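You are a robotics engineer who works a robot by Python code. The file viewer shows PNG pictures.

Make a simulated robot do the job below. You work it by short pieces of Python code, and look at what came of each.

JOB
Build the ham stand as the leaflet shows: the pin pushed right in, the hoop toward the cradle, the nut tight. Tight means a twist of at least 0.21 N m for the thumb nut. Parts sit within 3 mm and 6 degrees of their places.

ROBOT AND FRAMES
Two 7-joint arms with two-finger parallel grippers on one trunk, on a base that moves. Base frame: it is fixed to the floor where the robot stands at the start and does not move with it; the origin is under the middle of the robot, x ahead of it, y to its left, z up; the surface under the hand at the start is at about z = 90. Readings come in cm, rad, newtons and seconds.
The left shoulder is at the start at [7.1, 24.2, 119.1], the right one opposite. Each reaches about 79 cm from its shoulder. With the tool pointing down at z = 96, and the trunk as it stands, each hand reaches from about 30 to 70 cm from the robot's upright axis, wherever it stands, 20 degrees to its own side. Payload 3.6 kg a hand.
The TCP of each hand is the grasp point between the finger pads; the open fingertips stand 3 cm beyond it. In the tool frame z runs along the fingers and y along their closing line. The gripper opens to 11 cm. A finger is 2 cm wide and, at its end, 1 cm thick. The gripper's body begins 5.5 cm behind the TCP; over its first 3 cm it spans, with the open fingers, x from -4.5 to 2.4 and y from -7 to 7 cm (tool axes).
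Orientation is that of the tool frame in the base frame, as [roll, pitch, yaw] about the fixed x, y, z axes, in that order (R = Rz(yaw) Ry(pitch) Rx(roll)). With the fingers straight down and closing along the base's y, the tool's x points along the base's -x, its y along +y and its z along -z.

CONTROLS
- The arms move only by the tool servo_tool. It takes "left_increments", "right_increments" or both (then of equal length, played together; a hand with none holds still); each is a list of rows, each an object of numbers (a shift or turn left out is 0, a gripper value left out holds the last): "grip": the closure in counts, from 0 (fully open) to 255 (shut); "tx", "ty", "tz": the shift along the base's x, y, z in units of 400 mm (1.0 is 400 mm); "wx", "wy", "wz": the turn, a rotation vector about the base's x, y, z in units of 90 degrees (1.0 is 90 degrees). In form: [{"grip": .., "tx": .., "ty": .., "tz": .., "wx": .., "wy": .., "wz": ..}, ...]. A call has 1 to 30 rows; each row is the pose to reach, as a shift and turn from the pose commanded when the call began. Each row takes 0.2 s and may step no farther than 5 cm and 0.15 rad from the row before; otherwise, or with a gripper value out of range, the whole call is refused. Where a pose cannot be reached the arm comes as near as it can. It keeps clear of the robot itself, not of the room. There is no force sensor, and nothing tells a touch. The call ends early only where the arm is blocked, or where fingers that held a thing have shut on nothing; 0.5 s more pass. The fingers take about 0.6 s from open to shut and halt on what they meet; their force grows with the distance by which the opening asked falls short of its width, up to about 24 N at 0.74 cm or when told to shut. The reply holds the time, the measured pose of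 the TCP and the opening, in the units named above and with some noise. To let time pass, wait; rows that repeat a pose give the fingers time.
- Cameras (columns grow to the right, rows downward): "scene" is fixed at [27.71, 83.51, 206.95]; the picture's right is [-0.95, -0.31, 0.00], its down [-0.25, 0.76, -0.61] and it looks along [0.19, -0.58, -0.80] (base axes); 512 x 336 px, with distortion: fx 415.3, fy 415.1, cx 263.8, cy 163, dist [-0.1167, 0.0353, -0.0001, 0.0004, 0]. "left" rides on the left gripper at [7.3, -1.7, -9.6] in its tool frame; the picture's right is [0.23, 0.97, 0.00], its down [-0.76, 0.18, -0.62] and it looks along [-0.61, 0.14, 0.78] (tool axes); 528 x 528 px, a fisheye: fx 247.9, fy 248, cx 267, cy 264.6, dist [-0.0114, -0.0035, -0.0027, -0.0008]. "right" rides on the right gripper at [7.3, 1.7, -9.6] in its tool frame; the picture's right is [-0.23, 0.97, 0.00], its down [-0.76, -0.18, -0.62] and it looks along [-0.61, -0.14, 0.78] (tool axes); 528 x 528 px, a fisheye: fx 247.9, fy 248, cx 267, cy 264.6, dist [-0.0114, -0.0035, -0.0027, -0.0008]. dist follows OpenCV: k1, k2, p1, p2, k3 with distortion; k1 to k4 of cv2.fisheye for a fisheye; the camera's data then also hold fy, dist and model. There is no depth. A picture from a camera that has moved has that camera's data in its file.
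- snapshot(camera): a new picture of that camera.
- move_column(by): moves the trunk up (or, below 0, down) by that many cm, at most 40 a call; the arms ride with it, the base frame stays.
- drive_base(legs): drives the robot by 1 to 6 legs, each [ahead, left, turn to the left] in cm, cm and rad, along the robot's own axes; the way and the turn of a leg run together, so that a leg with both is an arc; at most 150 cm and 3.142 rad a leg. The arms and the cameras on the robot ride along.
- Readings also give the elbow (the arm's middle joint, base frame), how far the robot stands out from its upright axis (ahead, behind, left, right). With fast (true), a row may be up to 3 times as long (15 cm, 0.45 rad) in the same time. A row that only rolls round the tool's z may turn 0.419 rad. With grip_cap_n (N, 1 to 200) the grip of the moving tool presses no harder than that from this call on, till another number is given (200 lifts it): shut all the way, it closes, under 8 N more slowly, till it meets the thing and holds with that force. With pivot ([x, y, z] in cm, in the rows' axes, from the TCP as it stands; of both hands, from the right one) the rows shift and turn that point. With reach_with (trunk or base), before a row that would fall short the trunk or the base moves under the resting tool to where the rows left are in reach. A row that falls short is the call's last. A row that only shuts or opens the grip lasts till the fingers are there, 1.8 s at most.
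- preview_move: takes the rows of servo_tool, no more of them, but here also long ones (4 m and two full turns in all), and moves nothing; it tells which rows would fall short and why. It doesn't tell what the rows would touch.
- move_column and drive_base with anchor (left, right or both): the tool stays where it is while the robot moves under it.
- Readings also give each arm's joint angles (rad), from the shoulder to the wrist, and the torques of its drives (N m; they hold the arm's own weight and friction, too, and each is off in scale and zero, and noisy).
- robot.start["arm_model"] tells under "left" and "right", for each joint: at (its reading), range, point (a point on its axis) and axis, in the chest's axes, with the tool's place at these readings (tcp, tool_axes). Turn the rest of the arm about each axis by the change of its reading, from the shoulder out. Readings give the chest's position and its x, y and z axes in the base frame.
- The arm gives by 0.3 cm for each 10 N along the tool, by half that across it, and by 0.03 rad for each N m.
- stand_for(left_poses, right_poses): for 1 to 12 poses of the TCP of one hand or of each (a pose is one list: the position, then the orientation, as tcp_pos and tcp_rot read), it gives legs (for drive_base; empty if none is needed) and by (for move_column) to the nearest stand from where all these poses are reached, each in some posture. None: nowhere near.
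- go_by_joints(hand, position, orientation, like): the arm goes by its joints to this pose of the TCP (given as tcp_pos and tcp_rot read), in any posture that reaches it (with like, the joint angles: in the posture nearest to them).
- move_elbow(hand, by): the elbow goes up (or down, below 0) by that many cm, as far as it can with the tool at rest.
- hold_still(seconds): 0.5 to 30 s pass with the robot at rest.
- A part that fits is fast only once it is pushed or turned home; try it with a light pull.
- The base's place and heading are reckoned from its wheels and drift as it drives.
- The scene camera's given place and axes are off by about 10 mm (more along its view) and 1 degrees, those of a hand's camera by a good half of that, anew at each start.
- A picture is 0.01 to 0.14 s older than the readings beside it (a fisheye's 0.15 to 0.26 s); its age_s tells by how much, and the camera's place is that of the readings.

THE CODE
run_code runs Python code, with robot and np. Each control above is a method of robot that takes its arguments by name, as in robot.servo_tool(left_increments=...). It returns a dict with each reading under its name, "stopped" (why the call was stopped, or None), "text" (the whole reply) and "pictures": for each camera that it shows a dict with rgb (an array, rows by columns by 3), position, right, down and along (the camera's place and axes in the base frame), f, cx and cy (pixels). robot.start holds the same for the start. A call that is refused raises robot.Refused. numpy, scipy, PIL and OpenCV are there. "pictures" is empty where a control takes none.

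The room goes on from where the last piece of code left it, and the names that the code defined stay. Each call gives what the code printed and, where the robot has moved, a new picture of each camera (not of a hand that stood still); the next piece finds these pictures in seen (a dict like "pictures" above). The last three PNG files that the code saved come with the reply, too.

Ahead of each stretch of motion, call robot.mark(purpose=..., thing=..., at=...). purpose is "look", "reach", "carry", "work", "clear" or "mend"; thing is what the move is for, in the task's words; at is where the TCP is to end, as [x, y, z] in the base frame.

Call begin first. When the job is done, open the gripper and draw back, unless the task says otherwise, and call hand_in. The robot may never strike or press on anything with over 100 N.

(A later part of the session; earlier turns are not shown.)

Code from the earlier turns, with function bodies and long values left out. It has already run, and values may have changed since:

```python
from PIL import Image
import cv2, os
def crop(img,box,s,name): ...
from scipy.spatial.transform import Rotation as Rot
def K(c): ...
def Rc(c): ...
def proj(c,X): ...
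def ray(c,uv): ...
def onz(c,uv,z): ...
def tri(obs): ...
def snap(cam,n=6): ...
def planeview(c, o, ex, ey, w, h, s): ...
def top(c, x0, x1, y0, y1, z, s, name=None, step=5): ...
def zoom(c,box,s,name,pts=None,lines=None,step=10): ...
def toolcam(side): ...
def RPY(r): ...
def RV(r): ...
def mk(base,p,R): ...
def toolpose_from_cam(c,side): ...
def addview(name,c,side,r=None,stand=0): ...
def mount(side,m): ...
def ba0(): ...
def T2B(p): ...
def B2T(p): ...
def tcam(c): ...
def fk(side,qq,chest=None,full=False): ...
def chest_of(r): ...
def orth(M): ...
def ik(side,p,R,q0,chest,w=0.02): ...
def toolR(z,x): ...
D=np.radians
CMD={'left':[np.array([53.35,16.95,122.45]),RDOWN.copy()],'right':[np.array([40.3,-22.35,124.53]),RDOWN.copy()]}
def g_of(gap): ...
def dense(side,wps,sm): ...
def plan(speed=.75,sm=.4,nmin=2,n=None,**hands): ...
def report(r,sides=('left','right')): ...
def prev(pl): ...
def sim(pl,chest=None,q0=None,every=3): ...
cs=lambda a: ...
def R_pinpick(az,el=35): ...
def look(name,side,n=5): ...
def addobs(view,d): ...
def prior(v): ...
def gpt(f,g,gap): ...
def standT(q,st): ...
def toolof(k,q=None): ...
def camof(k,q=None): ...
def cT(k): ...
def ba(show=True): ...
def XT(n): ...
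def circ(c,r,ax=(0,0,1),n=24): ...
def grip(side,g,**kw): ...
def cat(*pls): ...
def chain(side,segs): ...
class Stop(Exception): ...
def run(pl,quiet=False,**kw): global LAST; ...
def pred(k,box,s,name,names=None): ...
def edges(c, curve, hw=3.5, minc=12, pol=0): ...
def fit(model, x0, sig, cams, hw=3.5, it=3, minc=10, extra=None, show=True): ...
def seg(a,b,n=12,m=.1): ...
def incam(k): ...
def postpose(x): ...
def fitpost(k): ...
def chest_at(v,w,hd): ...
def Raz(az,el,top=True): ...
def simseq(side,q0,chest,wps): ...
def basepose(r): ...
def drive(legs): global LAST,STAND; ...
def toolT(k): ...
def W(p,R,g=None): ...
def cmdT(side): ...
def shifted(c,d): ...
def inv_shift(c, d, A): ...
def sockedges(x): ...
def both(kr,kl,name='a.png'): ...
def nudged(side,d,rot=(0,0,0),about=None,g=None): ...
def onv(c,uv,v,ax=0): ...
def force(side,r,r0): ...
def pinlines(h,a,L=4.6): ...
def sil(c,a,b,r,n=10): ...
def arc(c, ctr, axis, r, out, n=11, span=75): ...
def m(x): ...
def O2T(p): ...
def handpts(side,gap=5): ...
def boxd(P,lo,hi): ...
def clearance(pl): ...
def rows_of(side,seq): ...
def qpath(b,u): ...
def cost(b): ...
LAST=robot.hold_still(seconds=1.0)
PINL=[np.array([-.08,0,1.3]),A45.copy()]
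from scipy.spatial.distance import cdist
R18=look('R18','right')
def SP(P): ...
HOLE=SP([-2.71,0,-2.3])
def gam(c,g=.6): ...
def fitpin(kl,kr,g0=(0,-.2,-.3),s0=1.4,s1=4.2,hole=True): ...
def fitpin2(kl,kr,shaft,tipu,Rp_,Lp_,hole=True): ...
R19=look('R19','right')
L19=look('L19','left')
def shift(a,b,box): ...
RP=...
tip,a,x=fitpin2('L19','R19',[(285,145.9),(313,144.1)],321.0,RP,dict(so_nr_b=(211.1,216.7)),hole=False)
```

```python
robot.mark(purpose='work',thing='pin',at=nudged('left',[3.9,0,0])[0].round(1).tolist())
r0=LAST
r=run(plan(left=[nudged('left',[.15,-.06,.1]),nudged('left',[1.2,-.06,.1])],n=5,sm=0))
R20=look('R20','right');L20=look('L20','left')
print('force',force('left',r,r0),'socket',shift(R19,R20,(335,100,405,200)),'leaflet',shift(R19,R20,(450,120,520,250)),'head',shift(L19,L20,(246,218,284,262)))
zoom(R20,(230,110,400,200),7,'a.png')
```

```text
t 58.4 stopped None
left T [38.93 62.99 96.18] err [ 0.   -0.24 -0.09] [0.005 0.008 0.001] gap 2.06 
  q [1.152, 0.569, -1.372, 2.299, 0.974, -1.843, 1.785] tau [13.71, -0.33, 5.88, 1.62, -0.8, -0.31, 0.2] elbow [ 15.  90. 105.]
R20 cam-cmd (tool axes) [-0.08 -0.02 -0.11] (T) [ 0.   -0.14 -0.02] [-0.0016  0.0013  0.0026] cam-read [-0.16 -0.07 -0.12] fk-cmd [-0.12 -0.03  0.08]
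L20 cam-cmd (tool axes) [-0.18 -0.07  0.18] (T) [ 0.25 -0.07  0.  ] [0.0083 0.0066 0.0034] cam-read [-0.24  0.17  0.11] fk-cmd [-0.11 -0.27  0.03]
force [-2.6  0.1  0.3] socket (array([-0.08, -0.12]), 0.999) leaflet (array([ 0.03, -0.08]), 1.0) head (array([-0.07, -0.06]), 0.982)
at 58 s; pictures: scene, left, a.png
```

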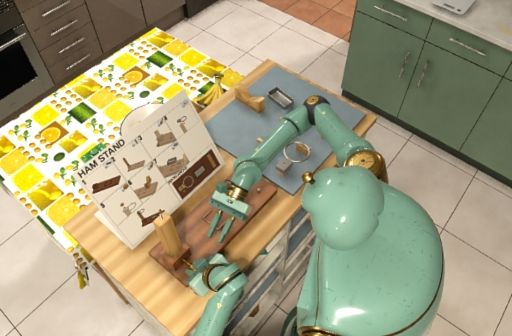

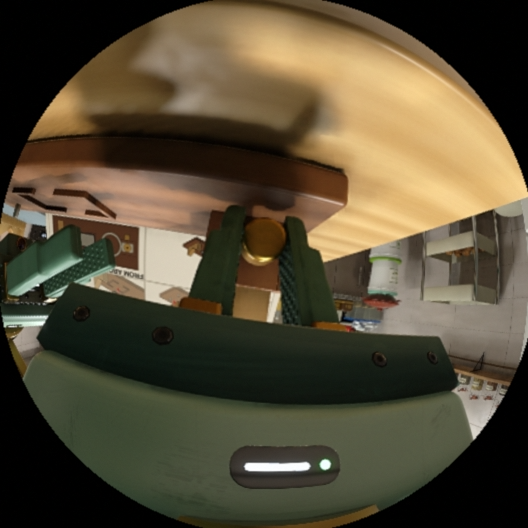

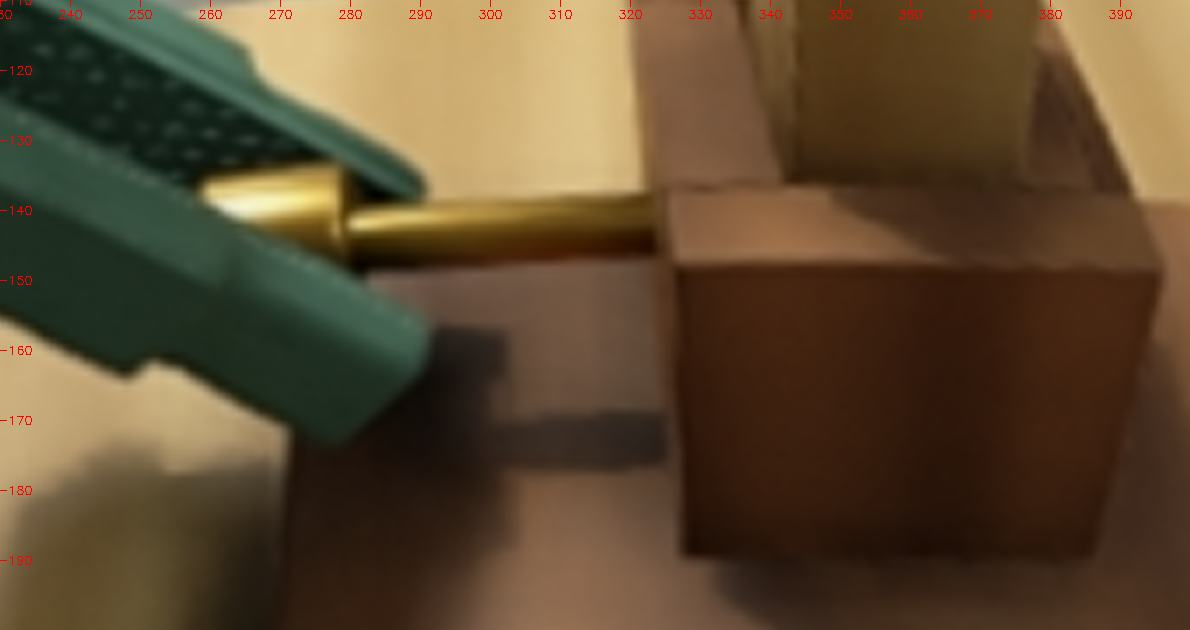

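```python
r=run(plan(left=[nudged('left',[1.0,0,0])],n=3))
R21=look('R21','right',3);L21=look('L21','left',3)
s1=shift(R19,R21,(335,100,405,200));s2=shift(L19,L21,(246,218,284,262)); f=force('left',r,r0); print(f,s1,s2)
if abs(s1[0]).max()<1.2 and abs(s2[0]).max()<1.2 and abs(f).max()<9:
    r=run(plan(left=[nudged('left',[1.7,0,0])],n=4))
    R22=look('R22','right');L22=look('L22','left')
    print('force',force('left',r,r0),'socket',shift(R19,R22,(335,100,405,200)),'leaflet',shift(R19,R22,(450,120,520,250)),'head',shift(L19,L22,(246,218,284,262)))
    zoom(R22,(230,110,400,200),7,'a.png')
else: zoom(R21,(230,110,400,200),7,'a.png')
```

```text
t 59.4 stopped None
left T [39.9  63.08 96.22] err [-0.03 -0.15 -0.05] [0.005 0.008 0.001] gap 2.06 
  q [1.161, 0.555, -1.367, 2.26, 0.972, -1.815, 1.759] tau [12.32, 0.36, 5.73, 2.23, -0.83, -0.23, 0.12] elbow [ 15.  89. 105.]
R21 cam-cmd (tool axes) [-0.08 -0.02 -0.12] (T) [ 0.01 -0.15 -0.02] [-0.0016  0.0012  0.0025] cam-read [-0.17 -0.07 -0.12] fk-cmd [-0.12 -0.03  0.08]
L21 cam-cmd (tool axes) [-0.28 -0.29  0.08] (T) [ 0.25 -0.29  0.13] [ 0.0072  0.0057 -0.0004] cam-read [-0.33 -0.14  0.07] fk-cmd [-0.05 -0.29 -0.  ]
[-0.5 -0.3 -0.3] (array([-0.08, -0.07]), 1.0) (array([-0.12,  0.02]), 0.952)
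t 60.6 stopped None
left T [41.83 63.   96.23] err [ 0.21 -0.22 -0.04] [0.005 0.008 0.001] gap 2.06 
  q [1.173, 0.532, -1.354, 2.197, 0.97, -1.772, 1.714] tau [14.54, -0.54, 7.17, 1.94, -0.96, -0.14, 0.1] elbow [ 16.  88. 105.]
R22 cam-cmd (tool axes) [-0.08 -0.01 -0.12] (T) [ 0.02 -0.14 -0.02] [-0.0016  0.0013  0.0025] cam-read [-0.16 -0.07 -0.13] fk-cmd [-0.11 -0.02  0.08]
L22 cam-cmd (tool axes) [-0.26 -0.24  0.15] (T) [ 0.29 -0.24  0.08] [ 0.0067  0.0046 -0.0005] cam-read [-0.14 -0.02 -0.03] fk-cmd [-0.01 -0.27  0.05]
force [-3.3  0.8 -2.1] socket (array([-0.1 , -0.08]), 0.999) leaflet (array([-0.02, -0.04]), 1.0) head (array([-0.31,  0.09]), 0.874)
at 61 s; pictures: scene, left, a.png
```

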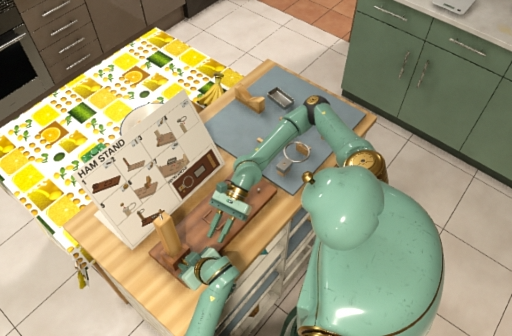

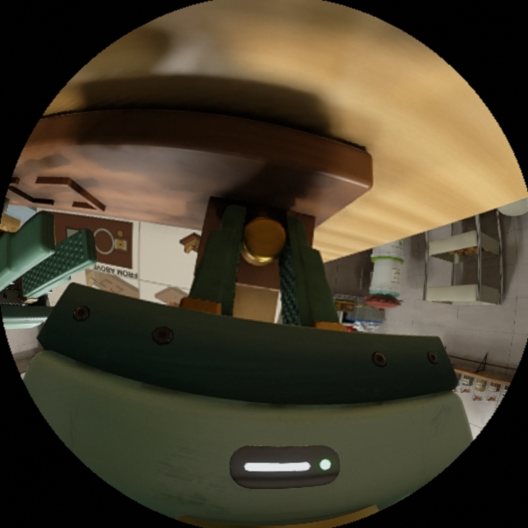

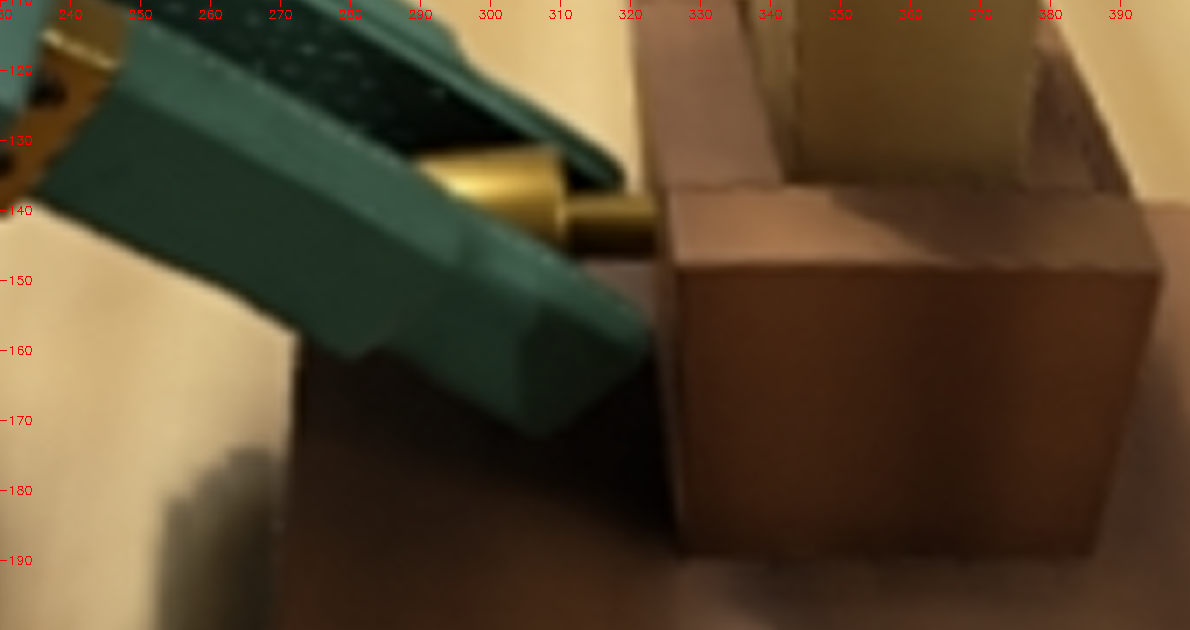

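```python
pl=chain('left',[([nudged('left',[0,0,0],g=g_of(3.2))],dict(n=1))]); run(pl,quiet=True)
r=run(plan(left=[nudged('left',[-1.2,0,.55])],n=2),quiet=True)
r0=grip('left',255,quiet=True)
R23=look('R23','right',3)
r=run(plan(left=[nudged('left',[1.5,0,0])],n=5))
R24=look('R24','right');L24=look('L24','left')
print('force',force('left',r,r0),'socket',shift(R19,R24,(335,100,405,200)),'leaflet',shift(R19,R24,(450,120,520,250)))
Image.fromarray(np.vstack([zoom(c,(250,115,400,180),8,None) for c in(R23,R24)])).save('a.png')
```

```text
R23 cam-cmd (tool axes) [-0.09 -0.02 -0.12] (T) [ 0.01 -0.15 -0.03] [-0.0016  0.0013  0.0025] cam-read [-0.17 -0.07 -0.12] fk-cmd [-0.1  -0.03  0.08]
t 63.9 stopped None
left T [41.54 62.94 97.02] err [-0.39 -0.29  0.2 ] [0.006 0.013 0.   ] gap 2.02 
  q [1.183, 0.529, -1.34, 2.201, 1.007, -1.796, 1.717] tau [14.07, -0.29, 6.05, -0.12, -1.51, -0.11, 0.1] elbow [ 16.  89. 105.]
R24 cam-cmd (tool axes) [ 0.05 -0.27 -0.15] (T) [-0.25 -0.16  0.11] [-0.0036  0.0005  0.0034] cam-read [ 0.04 -0.05 -0.17] fk-cmd [-0.36 -0.    0.04]
L24 cam-cmd (tool axes) [ 0.08 -0.14 -0.42] (T) [-0.35 -0.14  0.25] [0.0059 0.0144 0.0004] cam-read [-0.06  0.15 -0.01] fk-cmd [-0.56 -0.18  0.1 ]
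force [-8.3  0.8  2.2] socket (array([2.75, 0.84]), 0.985) leaflet (array([0.81, 1.09]), 0.996)
at 64 s; pictures: scene, left, a.png
```

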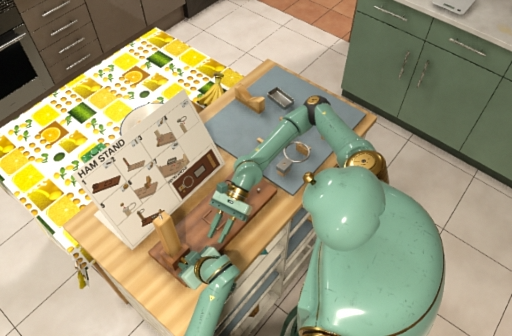

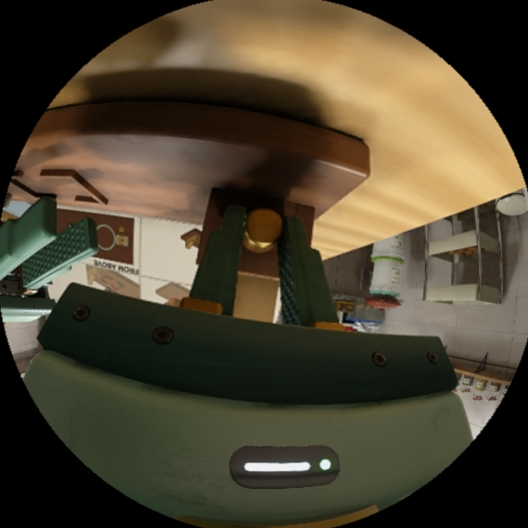

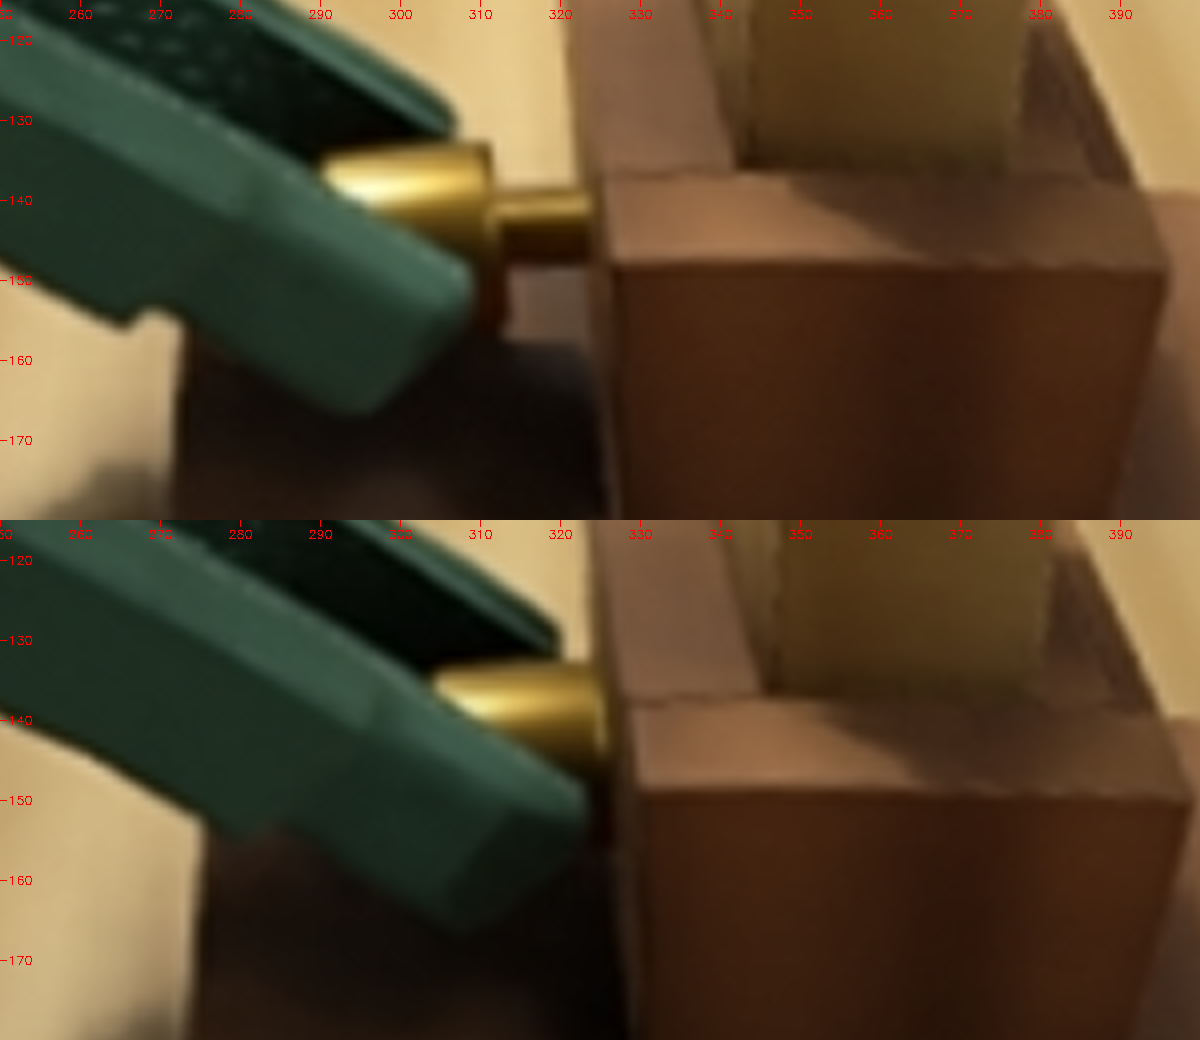

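```python
r=run(plan(left=[nudged('left',[.5,0,-.1])],n=3))
R25=look('R25','right');L25=look('L25','left')
print('force',force('left',r,r0),'socket',shift(R24,R25,(335,100,405,200)),'leaflet',shift(R24,R25,(450,120,520,250)),'head',shift(R24,R25,(300,130,322,146)),'in hand',shift(L24,L25,(246,205,284,255)))
Image.fromarray(np.vstack([zoom(gam(c),(290,122,350,162),14,None,step=5) for c in(R24,R25)])).save('a.png')
```

```text
t 64.7 stopped None
left T [41.94 62.89 96.93] err [-0.49 -0.33  0.21] [0.006 0.011 0.   ] gap 2.02 
  q [1.185, 0.522, -1.339, 2.185, 1.002, -1.784, 1.705] tau [14.62, -0.39, 5.87, -0.37, -1.22, 0.05, 0.23] elbow [ 16.  89. 105.]
R25 cam-cmd (tool axes) [ 0.06 -0.28 -0.16] (T) [-0.25 -0.16  0.13] [-0.0035 -0.      0.0032] cam-read [ 0.04 -0.04 -0.17] fk-cmd [-0.38  0.    0.06]
L25 cam-cmd (tool axes) [-0.13 -0.22 -0.43] (T) [-0.21 -0.23  0.39] [ 0.0064  0.0125 -0.0002] cam-read [-0.32  0.11  0.07] fk-cmd [-0.65 -0.24  0.2 ]
force [-8.9  1.4  3.2] socket (array([3.61, 0.28]), 0.989) leaflet (array([-0.18, -0.01]), 0.997) head (array([3.93, 0.17]), 0.996) in hand (array([-0.06,  0.15]), 0.998)
at 65 s; pictures: scene, left, a.png
```

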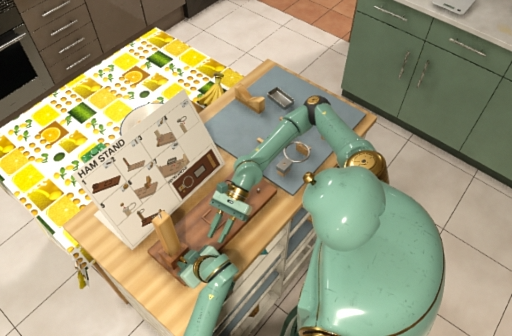

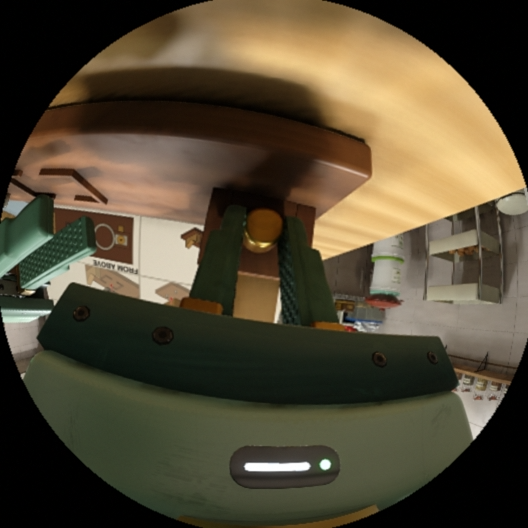

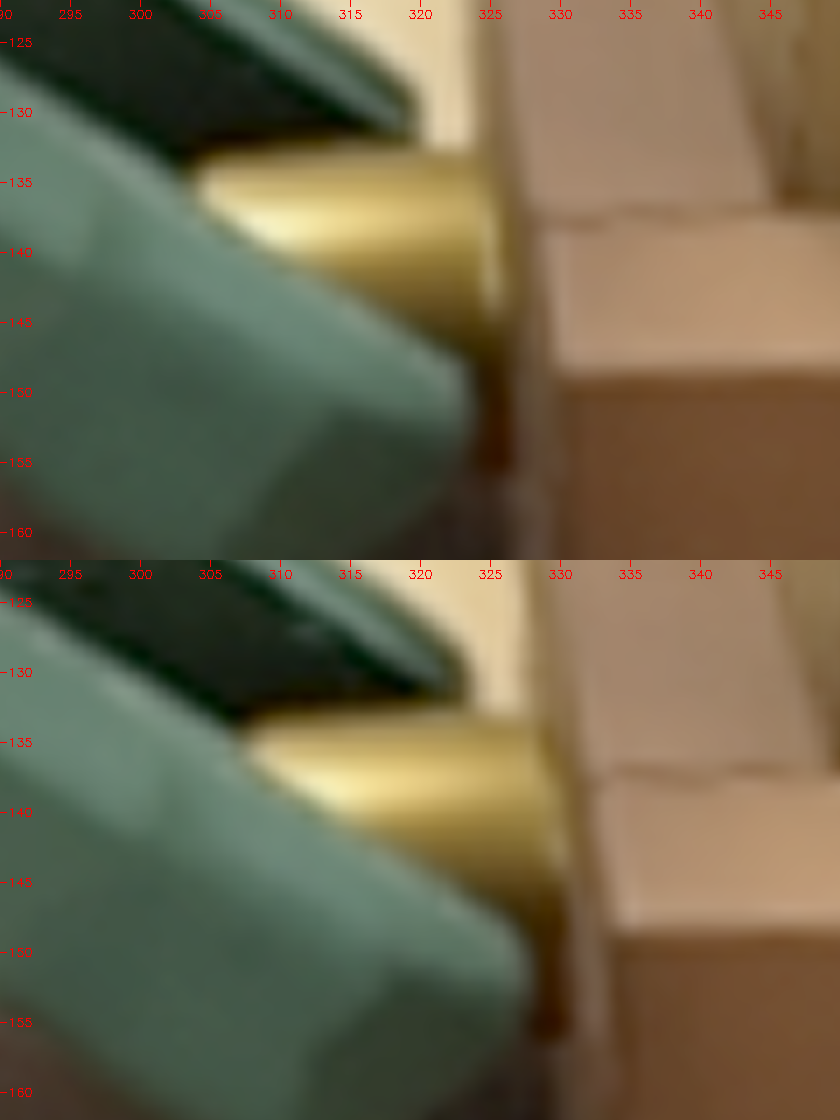

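```python
r=run(plan(left=[nudged('left',[-1.05,0,.1])],n=4))
R26=look('R26','right');L26=look('L26','left')
print('force',force('left',r,r0),'socket',shift(R24,R26,(335,100,405,200)),'leaflet',shift(R24,R26,(450,120,520,250)),'head',shift(R24,R26,(300,130,322,146)),'in hand',shift(L24,L26,(246,205,284,255)))
Image.fromarray(np.vstack([zoom(gam(c),(290,122,350,162),14,None,step=5) for c in(R25,R26)])).save('a.png')
```

```text
t 65.7 stopped None
left T [41.5  62.95 96.95] err [ 0.13 -0.28  0.13] [0.005 0.001 0.   ] gap 2.02 
  q [1.173, 0.532, -1.34, 2.213, 0.983, -1.794, 1.721] tau [11.15, 0.02, 4.41, 1.92, 0.16, -0.07, 0.13] elbow [ 16.  89. 105.]
R26 cam-cmd (tool axes) [-0.02 -0.1  -0.16] (T) [-0.07 -0.17  0.05] [-0.0033  0.0009  0.002 ] cam-read [ 0.09 -0.08 -0.25] fk-cmd [ 0.03 -0.04  0.13]
L26 cam-cmd (tool axes) [-0.36 -0.28  0.11] (T) [ 0.32 -0.28  0.18] [ 0.0053 -0.0008 -0.0009] cam-read [-0.17  0.01  0.11] fk-cmd [ 0.19 -0.32  0.18]
force [ 4.  -0.2  2.2] socket (array([ 2.68, -0.69]), 0.985) leaflet (array([-1.12, -1.4 ]), 0.994) head (array([ 0.45, -0.36]), 0.995) in hand (array([-0.14,  0.27]), 0.993)
at 66 s; pictures: scene, left, a.png
```

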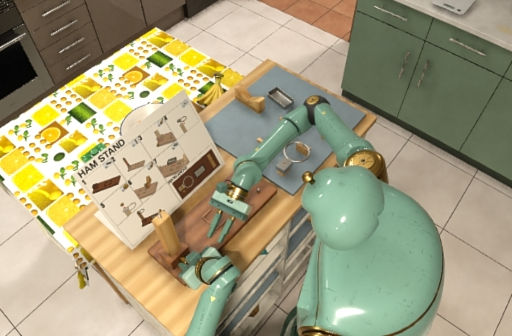

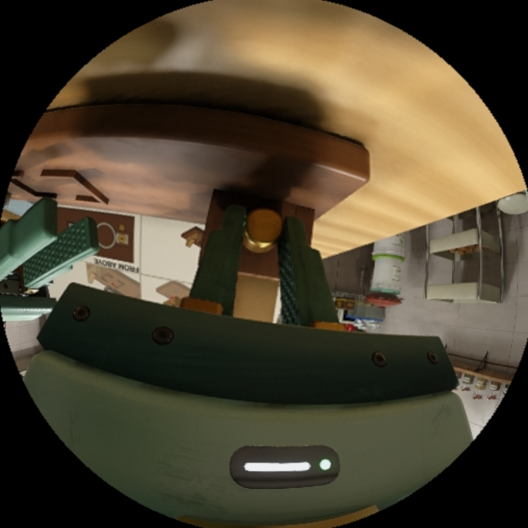

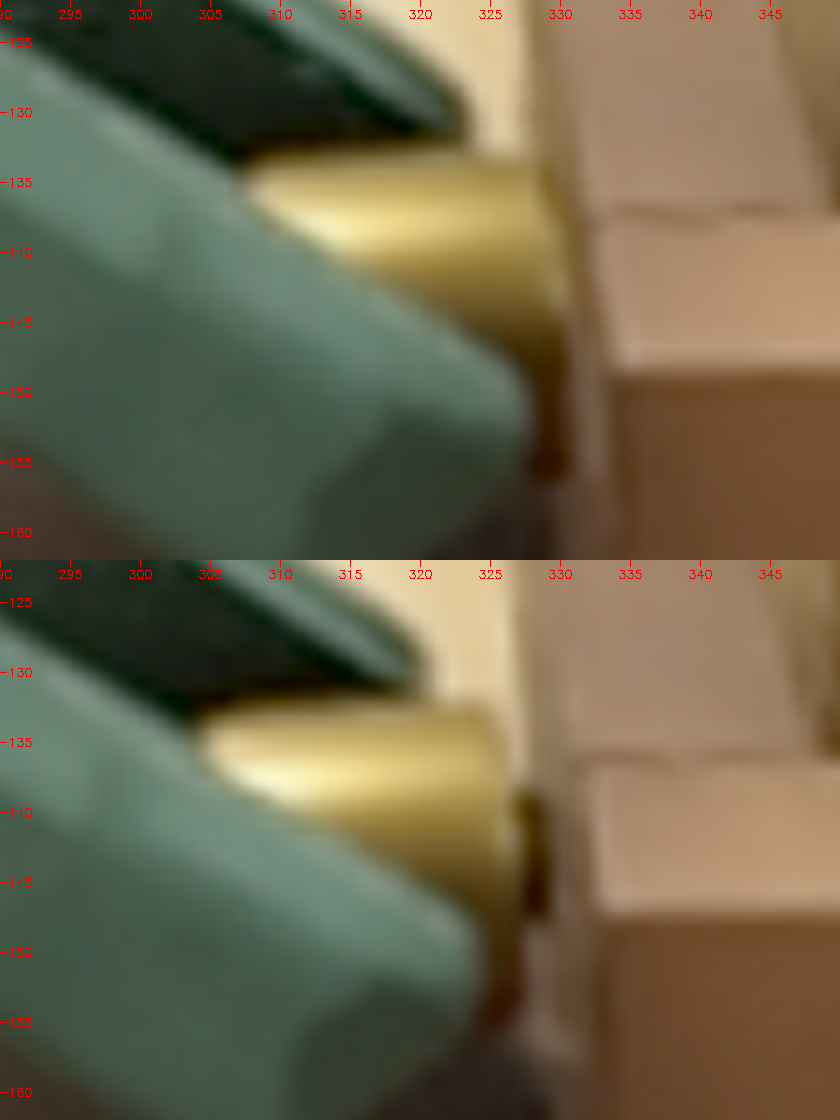

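```python
Rst=Raz(100,42); zb=92.26
low=2.92*np.sin(D(42))+.95*np.cos(D(42)); p_st=np.array([43.0,51.5,zb+low])
pl=plan(right=[W(p_st+[0,0,1.2],Rst),W(p_st+[0,0,.25],Rst)],n=6,sm=.1); clearance(pl); sim(pl)
a=CMD['left']; print([round(cdist(a[0]+handpts('left',2.2)@a[1].T,b[0]+handpts('right',2.4)@b[1].T).min(),1) for b in pl['right']])
robot.mark(purpose='work',thing='base board',at=W(p_st,Rst)[0].round(1).tolist())
rr0=run(pl)
r=run(plan(right=[nudged('right',[0,0,-.9])],n=3)); print(force('right',r,rr0),force('left',r,r0))
R27=look('R27','right');L27=look('L27','left')
zoom(gam(R27),(230,80,400,200),7,'a.png')
```

```text
right to post [5.4, 5.3, 5.2, 5.1, 5.1, 5.1] 
  min z [96, 95, 95, 94, 93, 92]
right 2 [ 1.47  0.93 -1.66  2.1  -1.65  0.55 -0.55] 0.0 elb [ 42.   7. 114.] wr [ 45.  36. 108.] tcp [42. 51. 97.]
right 5 [ 1.52  0.88 -1.72  2.07 -1.77  0.64 -0.47] 0.0 elb [ 43.   9. 114.] wr [ 45.  37. 108.] tcp [43. 51. 95.]
[4.3, 4.6, 5.1, 5.7, 6.2, 6.1]
t 67.3 stopped None
right T [42.68 51.18 95.29] err [0.12 0.06 0.12] [-0.001 -0.001 -0.001] gap 2.42 
  q [1.522, 0.878, -1.719, 2.063, -1.759, 0.642, -0.469] tau [10.78, 0.56, 4.74, 0.26, 0.08, -0.34, 0.02] elbow [ 43.   9. 114.]
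t 68.2 stopped None
right T [42.64 51.2  95.26] err [0.08 0.09 0.99] [ 0.015 -0.001  0.001] gap 2.42 
  q [1.506, 0.881, -1.712, 2.059, -1.744, 0.623, -0.489] tau [2.53, 2.32, -3.35, -2.71, -0.64, 2.05, -0.21] elbow [ 42.   9. 114.]
[-1.6  1.2 21.3] [ 4.5 -0.2  2.1]
R27 cam-cmd (tool axes) [ 0.58 -0.03 -0.75] (T) [ 0.   -0.19  0.93] [ 0.0148 -0.0013  0.0005] cam-read [-0.22 -0.12 -0.15] fk-cmd [-0.09  0.01  1.02]
L27 cam-cmd (tool axes) [-0.32 -0.31  0.06] (T) [ 0.27 -0.31  0.19] [ 0.005  -0.0006  0.0006] cam-read [-0.21 -0.14 -0.06] fk-cmd [-0.12 -0.35  0.07]
at 68 s; pictures: scene, right, a.png
```

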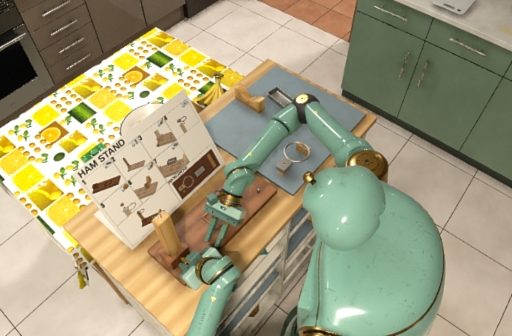

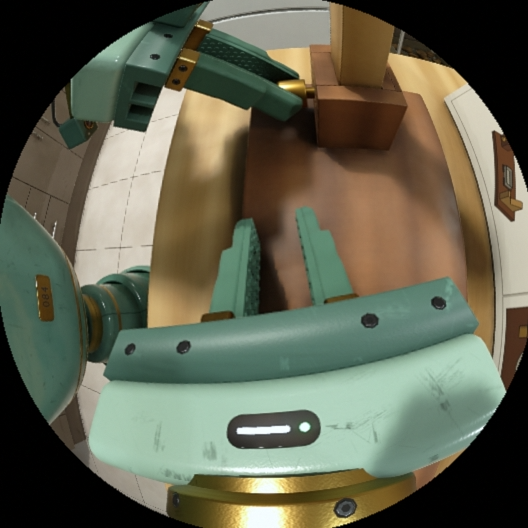

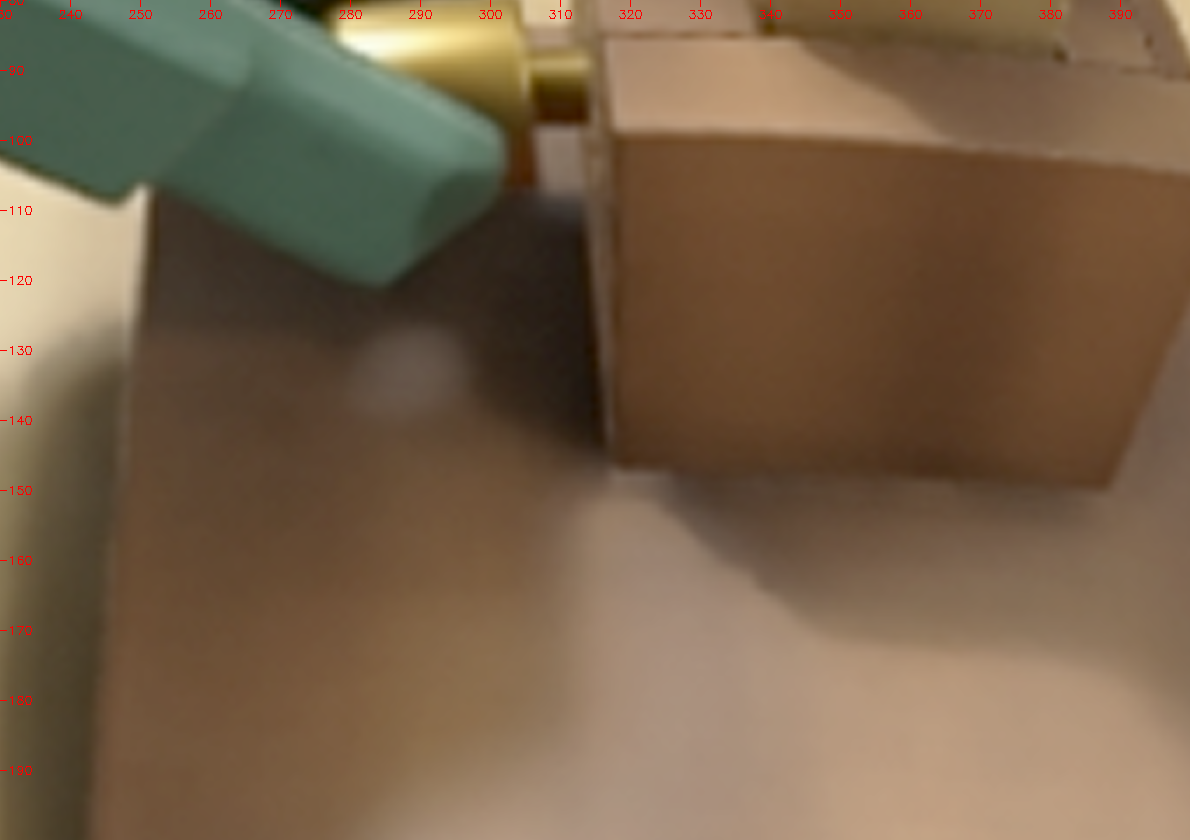

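```python
robot.mark(purpose='work',thing='pin',at=nudged('left',[.6,0,0])[0].round(1).tolist())
def st(tag):
    c=look(tag,'right',3); print('   ',tag,'F',force('left',LAST,r0),'tau',LAST['left_joint torques'],'pitch',B2T(Rot.from_matrix(RPY(LAST['left_tcp_rot'])@CMD['left'][1].T).as_rotvec()).round(3)); return c
print(r0['left_joint torques'])
ims=[R27]
run(plan(left=[nudged('left',[-1.2,0,-.05])],n=3),quiet=True); ims.append(st('R28'))
run(plan(left=[nudged('left',[2.2,0,0])],n=5),quiet=True); ims.append(st('R29'))
run(plan(left=[nudged('left',[1.0,0,-.15])],n=3),quiet=True); ims.append(st('R30'))
z=[zoom(gam(c),(240,60,340,125),7,None) for c in ims]; Image.fromarray(np.vstack([np.hstack(z[:2]),np.hstack(z[2:])])).save('a.png')
```

```text
[13.2, -0.29, 6.04, 1.42, -0.46, -0.13, 0.06]
R28 cam-cmd (tool axes) [ 0.59  0.09 -0.68] (T) [ 0.11 -0.11  0.9 ] [ 0.0172 -0.0003 -0.0001] cam-read [-0.18 -0.01 -0.07] fk-cmd [-0.1  -0.05  0.95]
    R28 F [ 0.4 -0.1  4.6] tau [10.96, 0.27, 4.39, 0.75, 0.1, -0.04, 0.09] pitch [ 0.005  0.    -0.001]
R29 cam-cmd (tool axes) [ 0.69 -0.09 -0.68] (T) [-0.08 -0.07  0.96] [ 0.0154  0.0002 -0.0023] cam-read [-0.05 -0.07 -0.1 ] fk-cmd [-0.12  0.01  0.97]
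    R29 F [-7.6  0.   1.9] tau [14.31, -0.32, 6.6, -0.41, -1.16, -0.26, 0.1] pitch [ 0.004  0.009 -0.001]
R30 cam-cmd (tool axes) [ 0.61 -0.2  -0.68] (T) [-0.18 -0.14  0.91] [ 0.0136 -0.0001 -0.002 ] cam-read [-0.2   0.12 -0.27] fk-cmd [-0.25 -0.05  0.99]
    R30 F [-19.3   1.8   2.7] tau [15.66, -0.81, 8.34, -2.36, -2.44, -0.07, 0.18] pitch [ 0.005  0.015 -0.007]
at 71 s; pictures: scene, left, a.png
```

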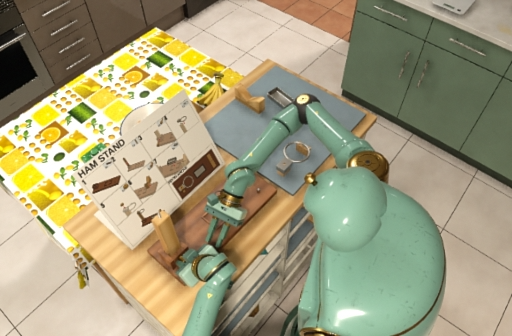

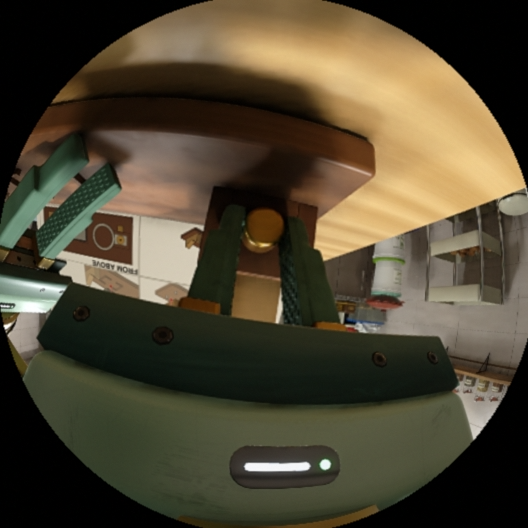

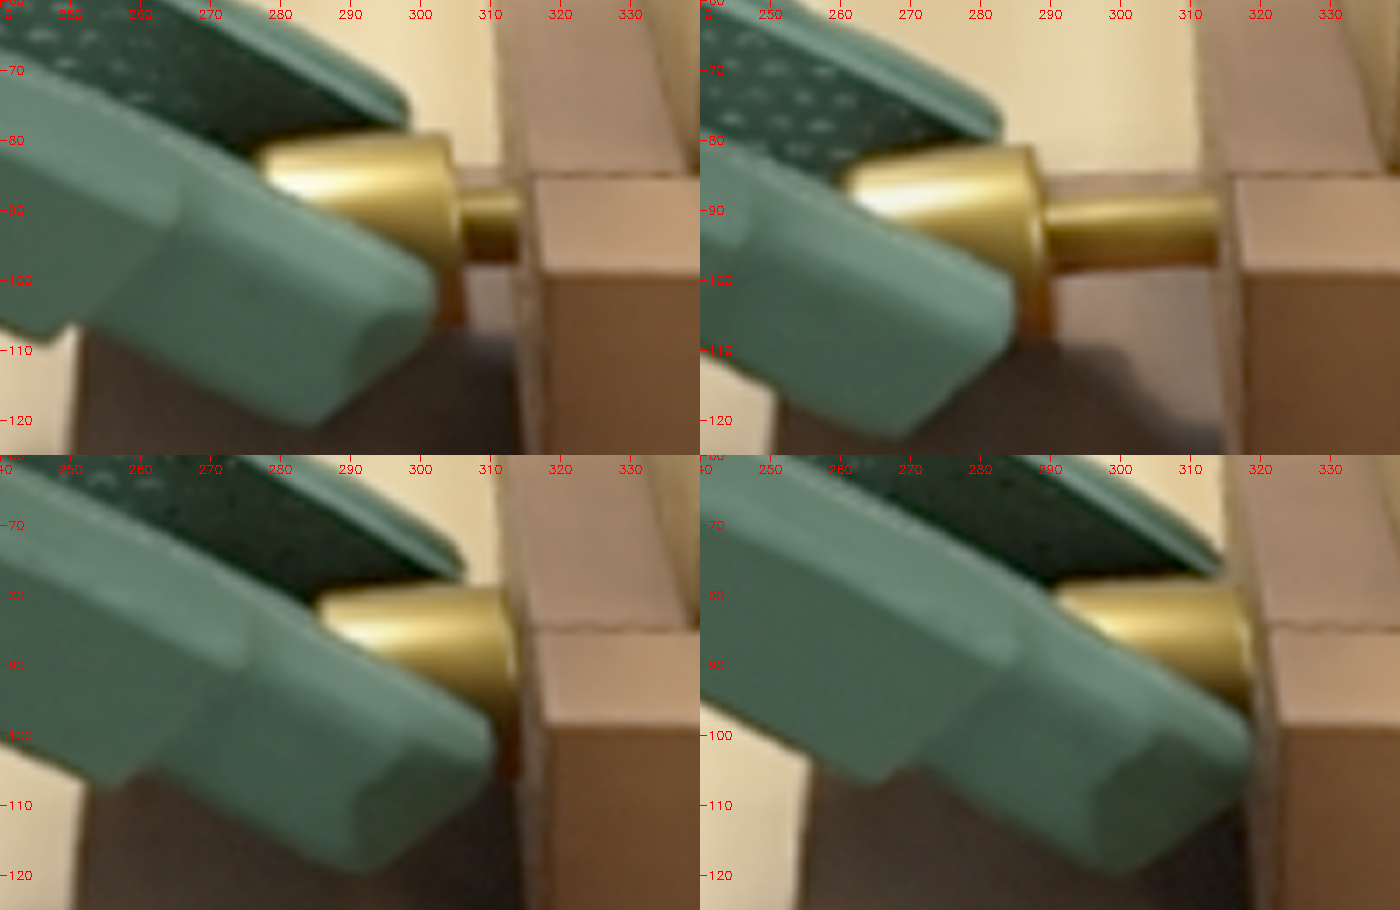

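```python
ims=[ims[-1]]
run(plan(left=[nudged('left',[-.85,0,.2])],n=3),quiet=True); ims.append(st('R31'))
run(plan(left=[nudged('left',[-.35,0,.05])],n=2),quiet=True); ims.append(st('R32'))
for c in ims[1:]: print(shift(ims[0],c,(325,70,410,155)),shift(ims[0],c,(290,74,312,92)))
Image.fromarray(np.hstack([zoom(gam(c),(275,60,340,125),7,None) for c in ims])).save('a.png')
```

```text
R31 cam-cmd (tool axes) [ 0.55 -0.06 -0.64] (T) [-0.04 -0.13  0.84] [ 0.0151 -0.0006 -0.0002] cam-read [-0.21 -0.13  0.03] fk-cmd [-0.02  0.04  1.  ]
    R31 F [-4.3  0.9  2.9] tau [12.64, -0.28, 5.55, 0.44, -0.69, 0.02, 0.1] pitch [ 0.005  0.009 -0.002]
R32 cam-cmd (tool axes) [ 0.57 -0.02 -0.63] (T) [-0.01 -0.1   0.84] [ 0.015  -0.0006  0.0003] cam-read [-0.21 -0.13  0.03] fk-cmd [0.04 0.09 1.05]
    R32 F [-0.3  0.  -1.1] tau [13.98, 0.25, 6.54, 1.53, -0.61, -0.02, 0.03] pitch [0.005 0.006 0.   ]
(array([-1.46, -0.05]), 0.998) (array([-0.59,  0.33]), 0.995)
(array([-2.3 ,  0.06]), 0.997) (array([-5.3 ,  0.62]), 0.994)
at 74 s; pictures: scene, a.png
```

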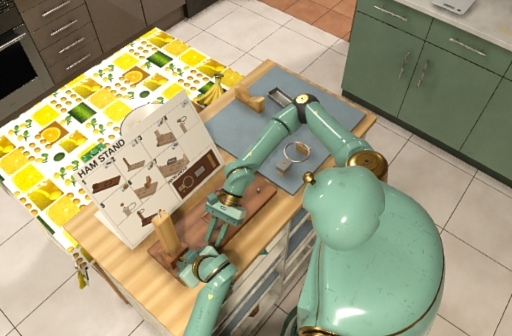

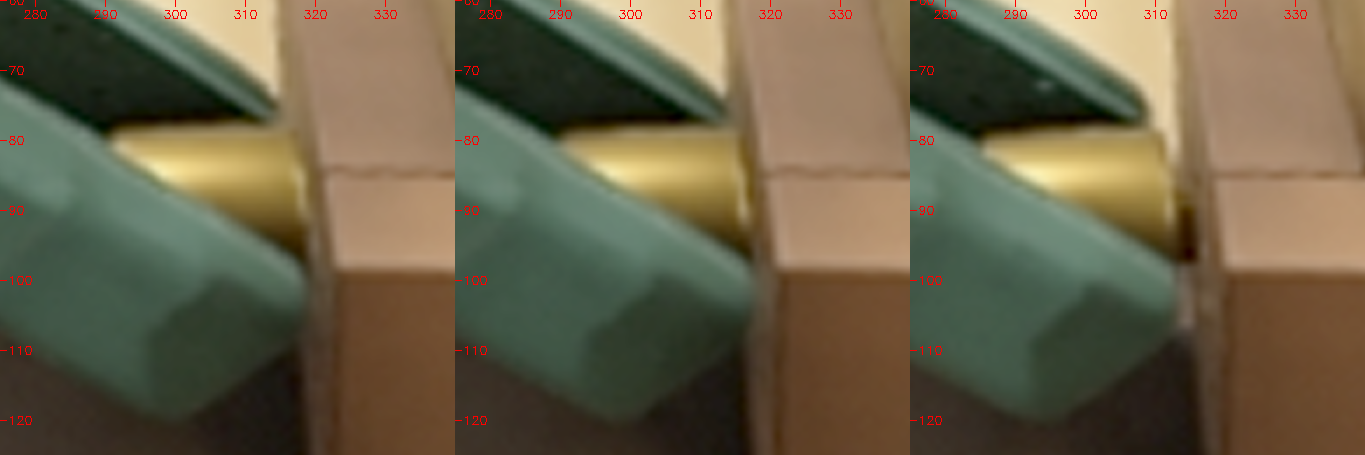

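```python
run(plan(left=[nudged('left',[.5,0,0])],n=2),quiet=True); ims=[st('R33')]
Rw=Raz(0,25,False); pw=np.array([40,71,115.])
robot.mark(purpose='clear',thing='pin',at=W(pw,Rw)[0].round(1).tolist())
grip('left',g_of(3.6),quiet=True); ims.append(st('R34'))
print(shift(ims[0],ims[1],(325,70,410,155)))
Image.fromarray(np.hstack([zoom(gam(c),(275,60,340,125),10,None) for c in ims])).save('a.png')
```

```text
R33 cam-cmd (tool axes) [ 0.69 -0.06 -0.72] (T) [-0.05 -0.1   0.99] [0.0152 0.0002 0.0007] cam-read [ 0.03 -0.1  -0.23] fk-cmd [-0.08  0.06  1.02]
    R33 F [-6.5  0.8  0.6] tau [14.53, -0.22, 6.84, 0.25, -1.15, -0.02, 0.18] pitch [ 0.006  0.008 -0.001]
R34 cam-cmd (tool axes) [ 0.71 -0.06 -0.69] (T) [-0.05 -0.06  0.99] [0.0149 0.0002 0.0009] cam-read [ 0.03 -0.1  -0.23] fk-cmd [-0.08  0.09  1.01]
    R34 F [-4.8  3.3 -0.9] tau [14.07, -1.02, 6.57, 1.77, -1.23, 0.5, 0.11] pitch [-0.     0.003 -0.005]
(array([1.31, 0.59]), 0.998)
at 75 s; pictures: scene, left, a.png
```

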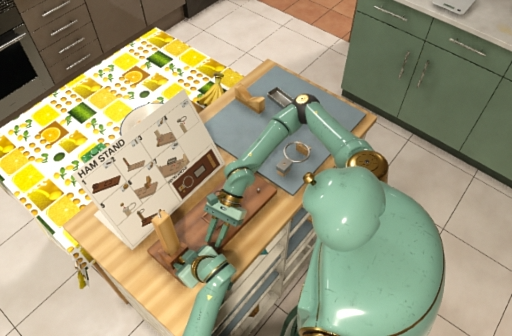

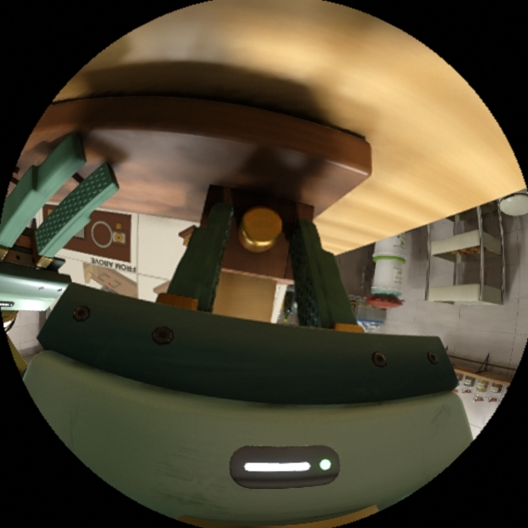

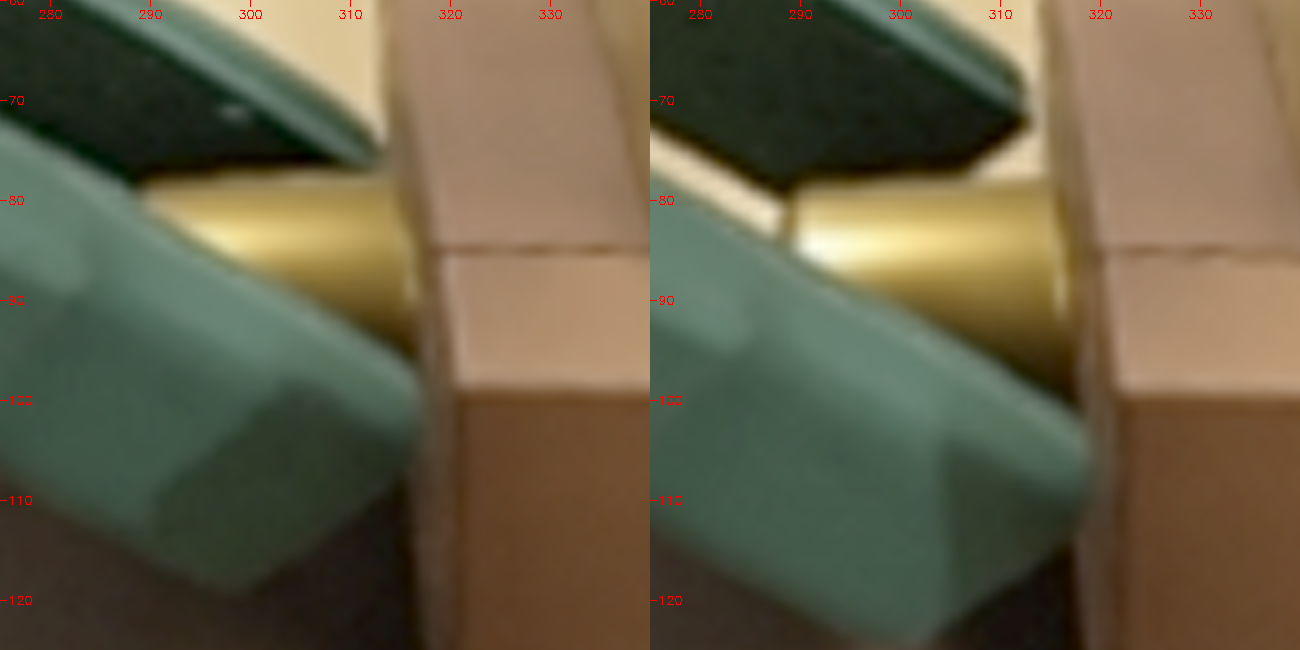

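```python
p,R=cmdT('left')
pl=plan(left=[W(p+[-3,0,3.2],R),W(pw,Rw,g_of(1.5))],sm=.3); prev(pl); sim(pl); clearance(pl)
r=run(pl)
R35=look('R35','right');L35=look('L35','left')
zoom(gam(R35),(265,50,345,125),10,'a.png')
zoom(L35,(110,140,250,280),6,'b.png')
```

```text
8 rows: every row is in reach
left 2 [ 1.26  0.6  -1.27  2.35  1.12 -1.88  1.78] 0.0 elb [ 15.  91. 108.] wr [ 25.  65. 115.] tcp [ 40.  65. 103.]
left 5 [ 1.35  0.76 -1.12  2.44  1.13 -1.79  1.69] 0.0 elb [ 12.  94. 112.] wr [ 23.  69. 121.] tcp [ 40.  69. 111.]
left 7 [ 1.38  0.82 -1.05  2.46  1.13 -1.72  1.63] 0.0 elb [ 11.  95. 113.] wr [ 22.  71. 123.] tcp [ 40.  71. 115.]
left to post [0.0, 2.0, 3.4, 3.4, 3.3, 3.5, 4.2, 4.7] 
  min z [95, 97, 100, 102, 104, 106, 108, 109]
t 77.3 stopped None
left T [ 39.77  70.31 115.04] err [ 0.18 -0.31  0.04] [ 0.004  0.005 -0.   ] gap 1.65 
  q [1.384, 0.812, -1.044, 2.456, 1.138, -1.731, 1.634] tau [11.1, 0.68, 5.47, -0.81, -0.64, -0.01, 0.13] elbow [ 11.  95. 113.]
R35 cam-cmd (tool axes) [ 0.61  0.05 -0.65] (T) [ 0.06 -0.08  0.89] [ 0.0148  0.0002 -0.0011] cam-read [-0.11 -0.   -0.02] fk-cmd [0.02 0.02 1.01]
L35 cam-cmd (tool axes) [-0.13 -0.24  0.11] (T) [ 0.15 -0.24  0.07] [ 0.0061 -0.0001 -0.0014] cam-read [-0.02  0.07 -0.03] fk-cmd [ 0.11 -0.23  0.04]
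at 77 s; pictures: scene, left, a.png, b.png
```

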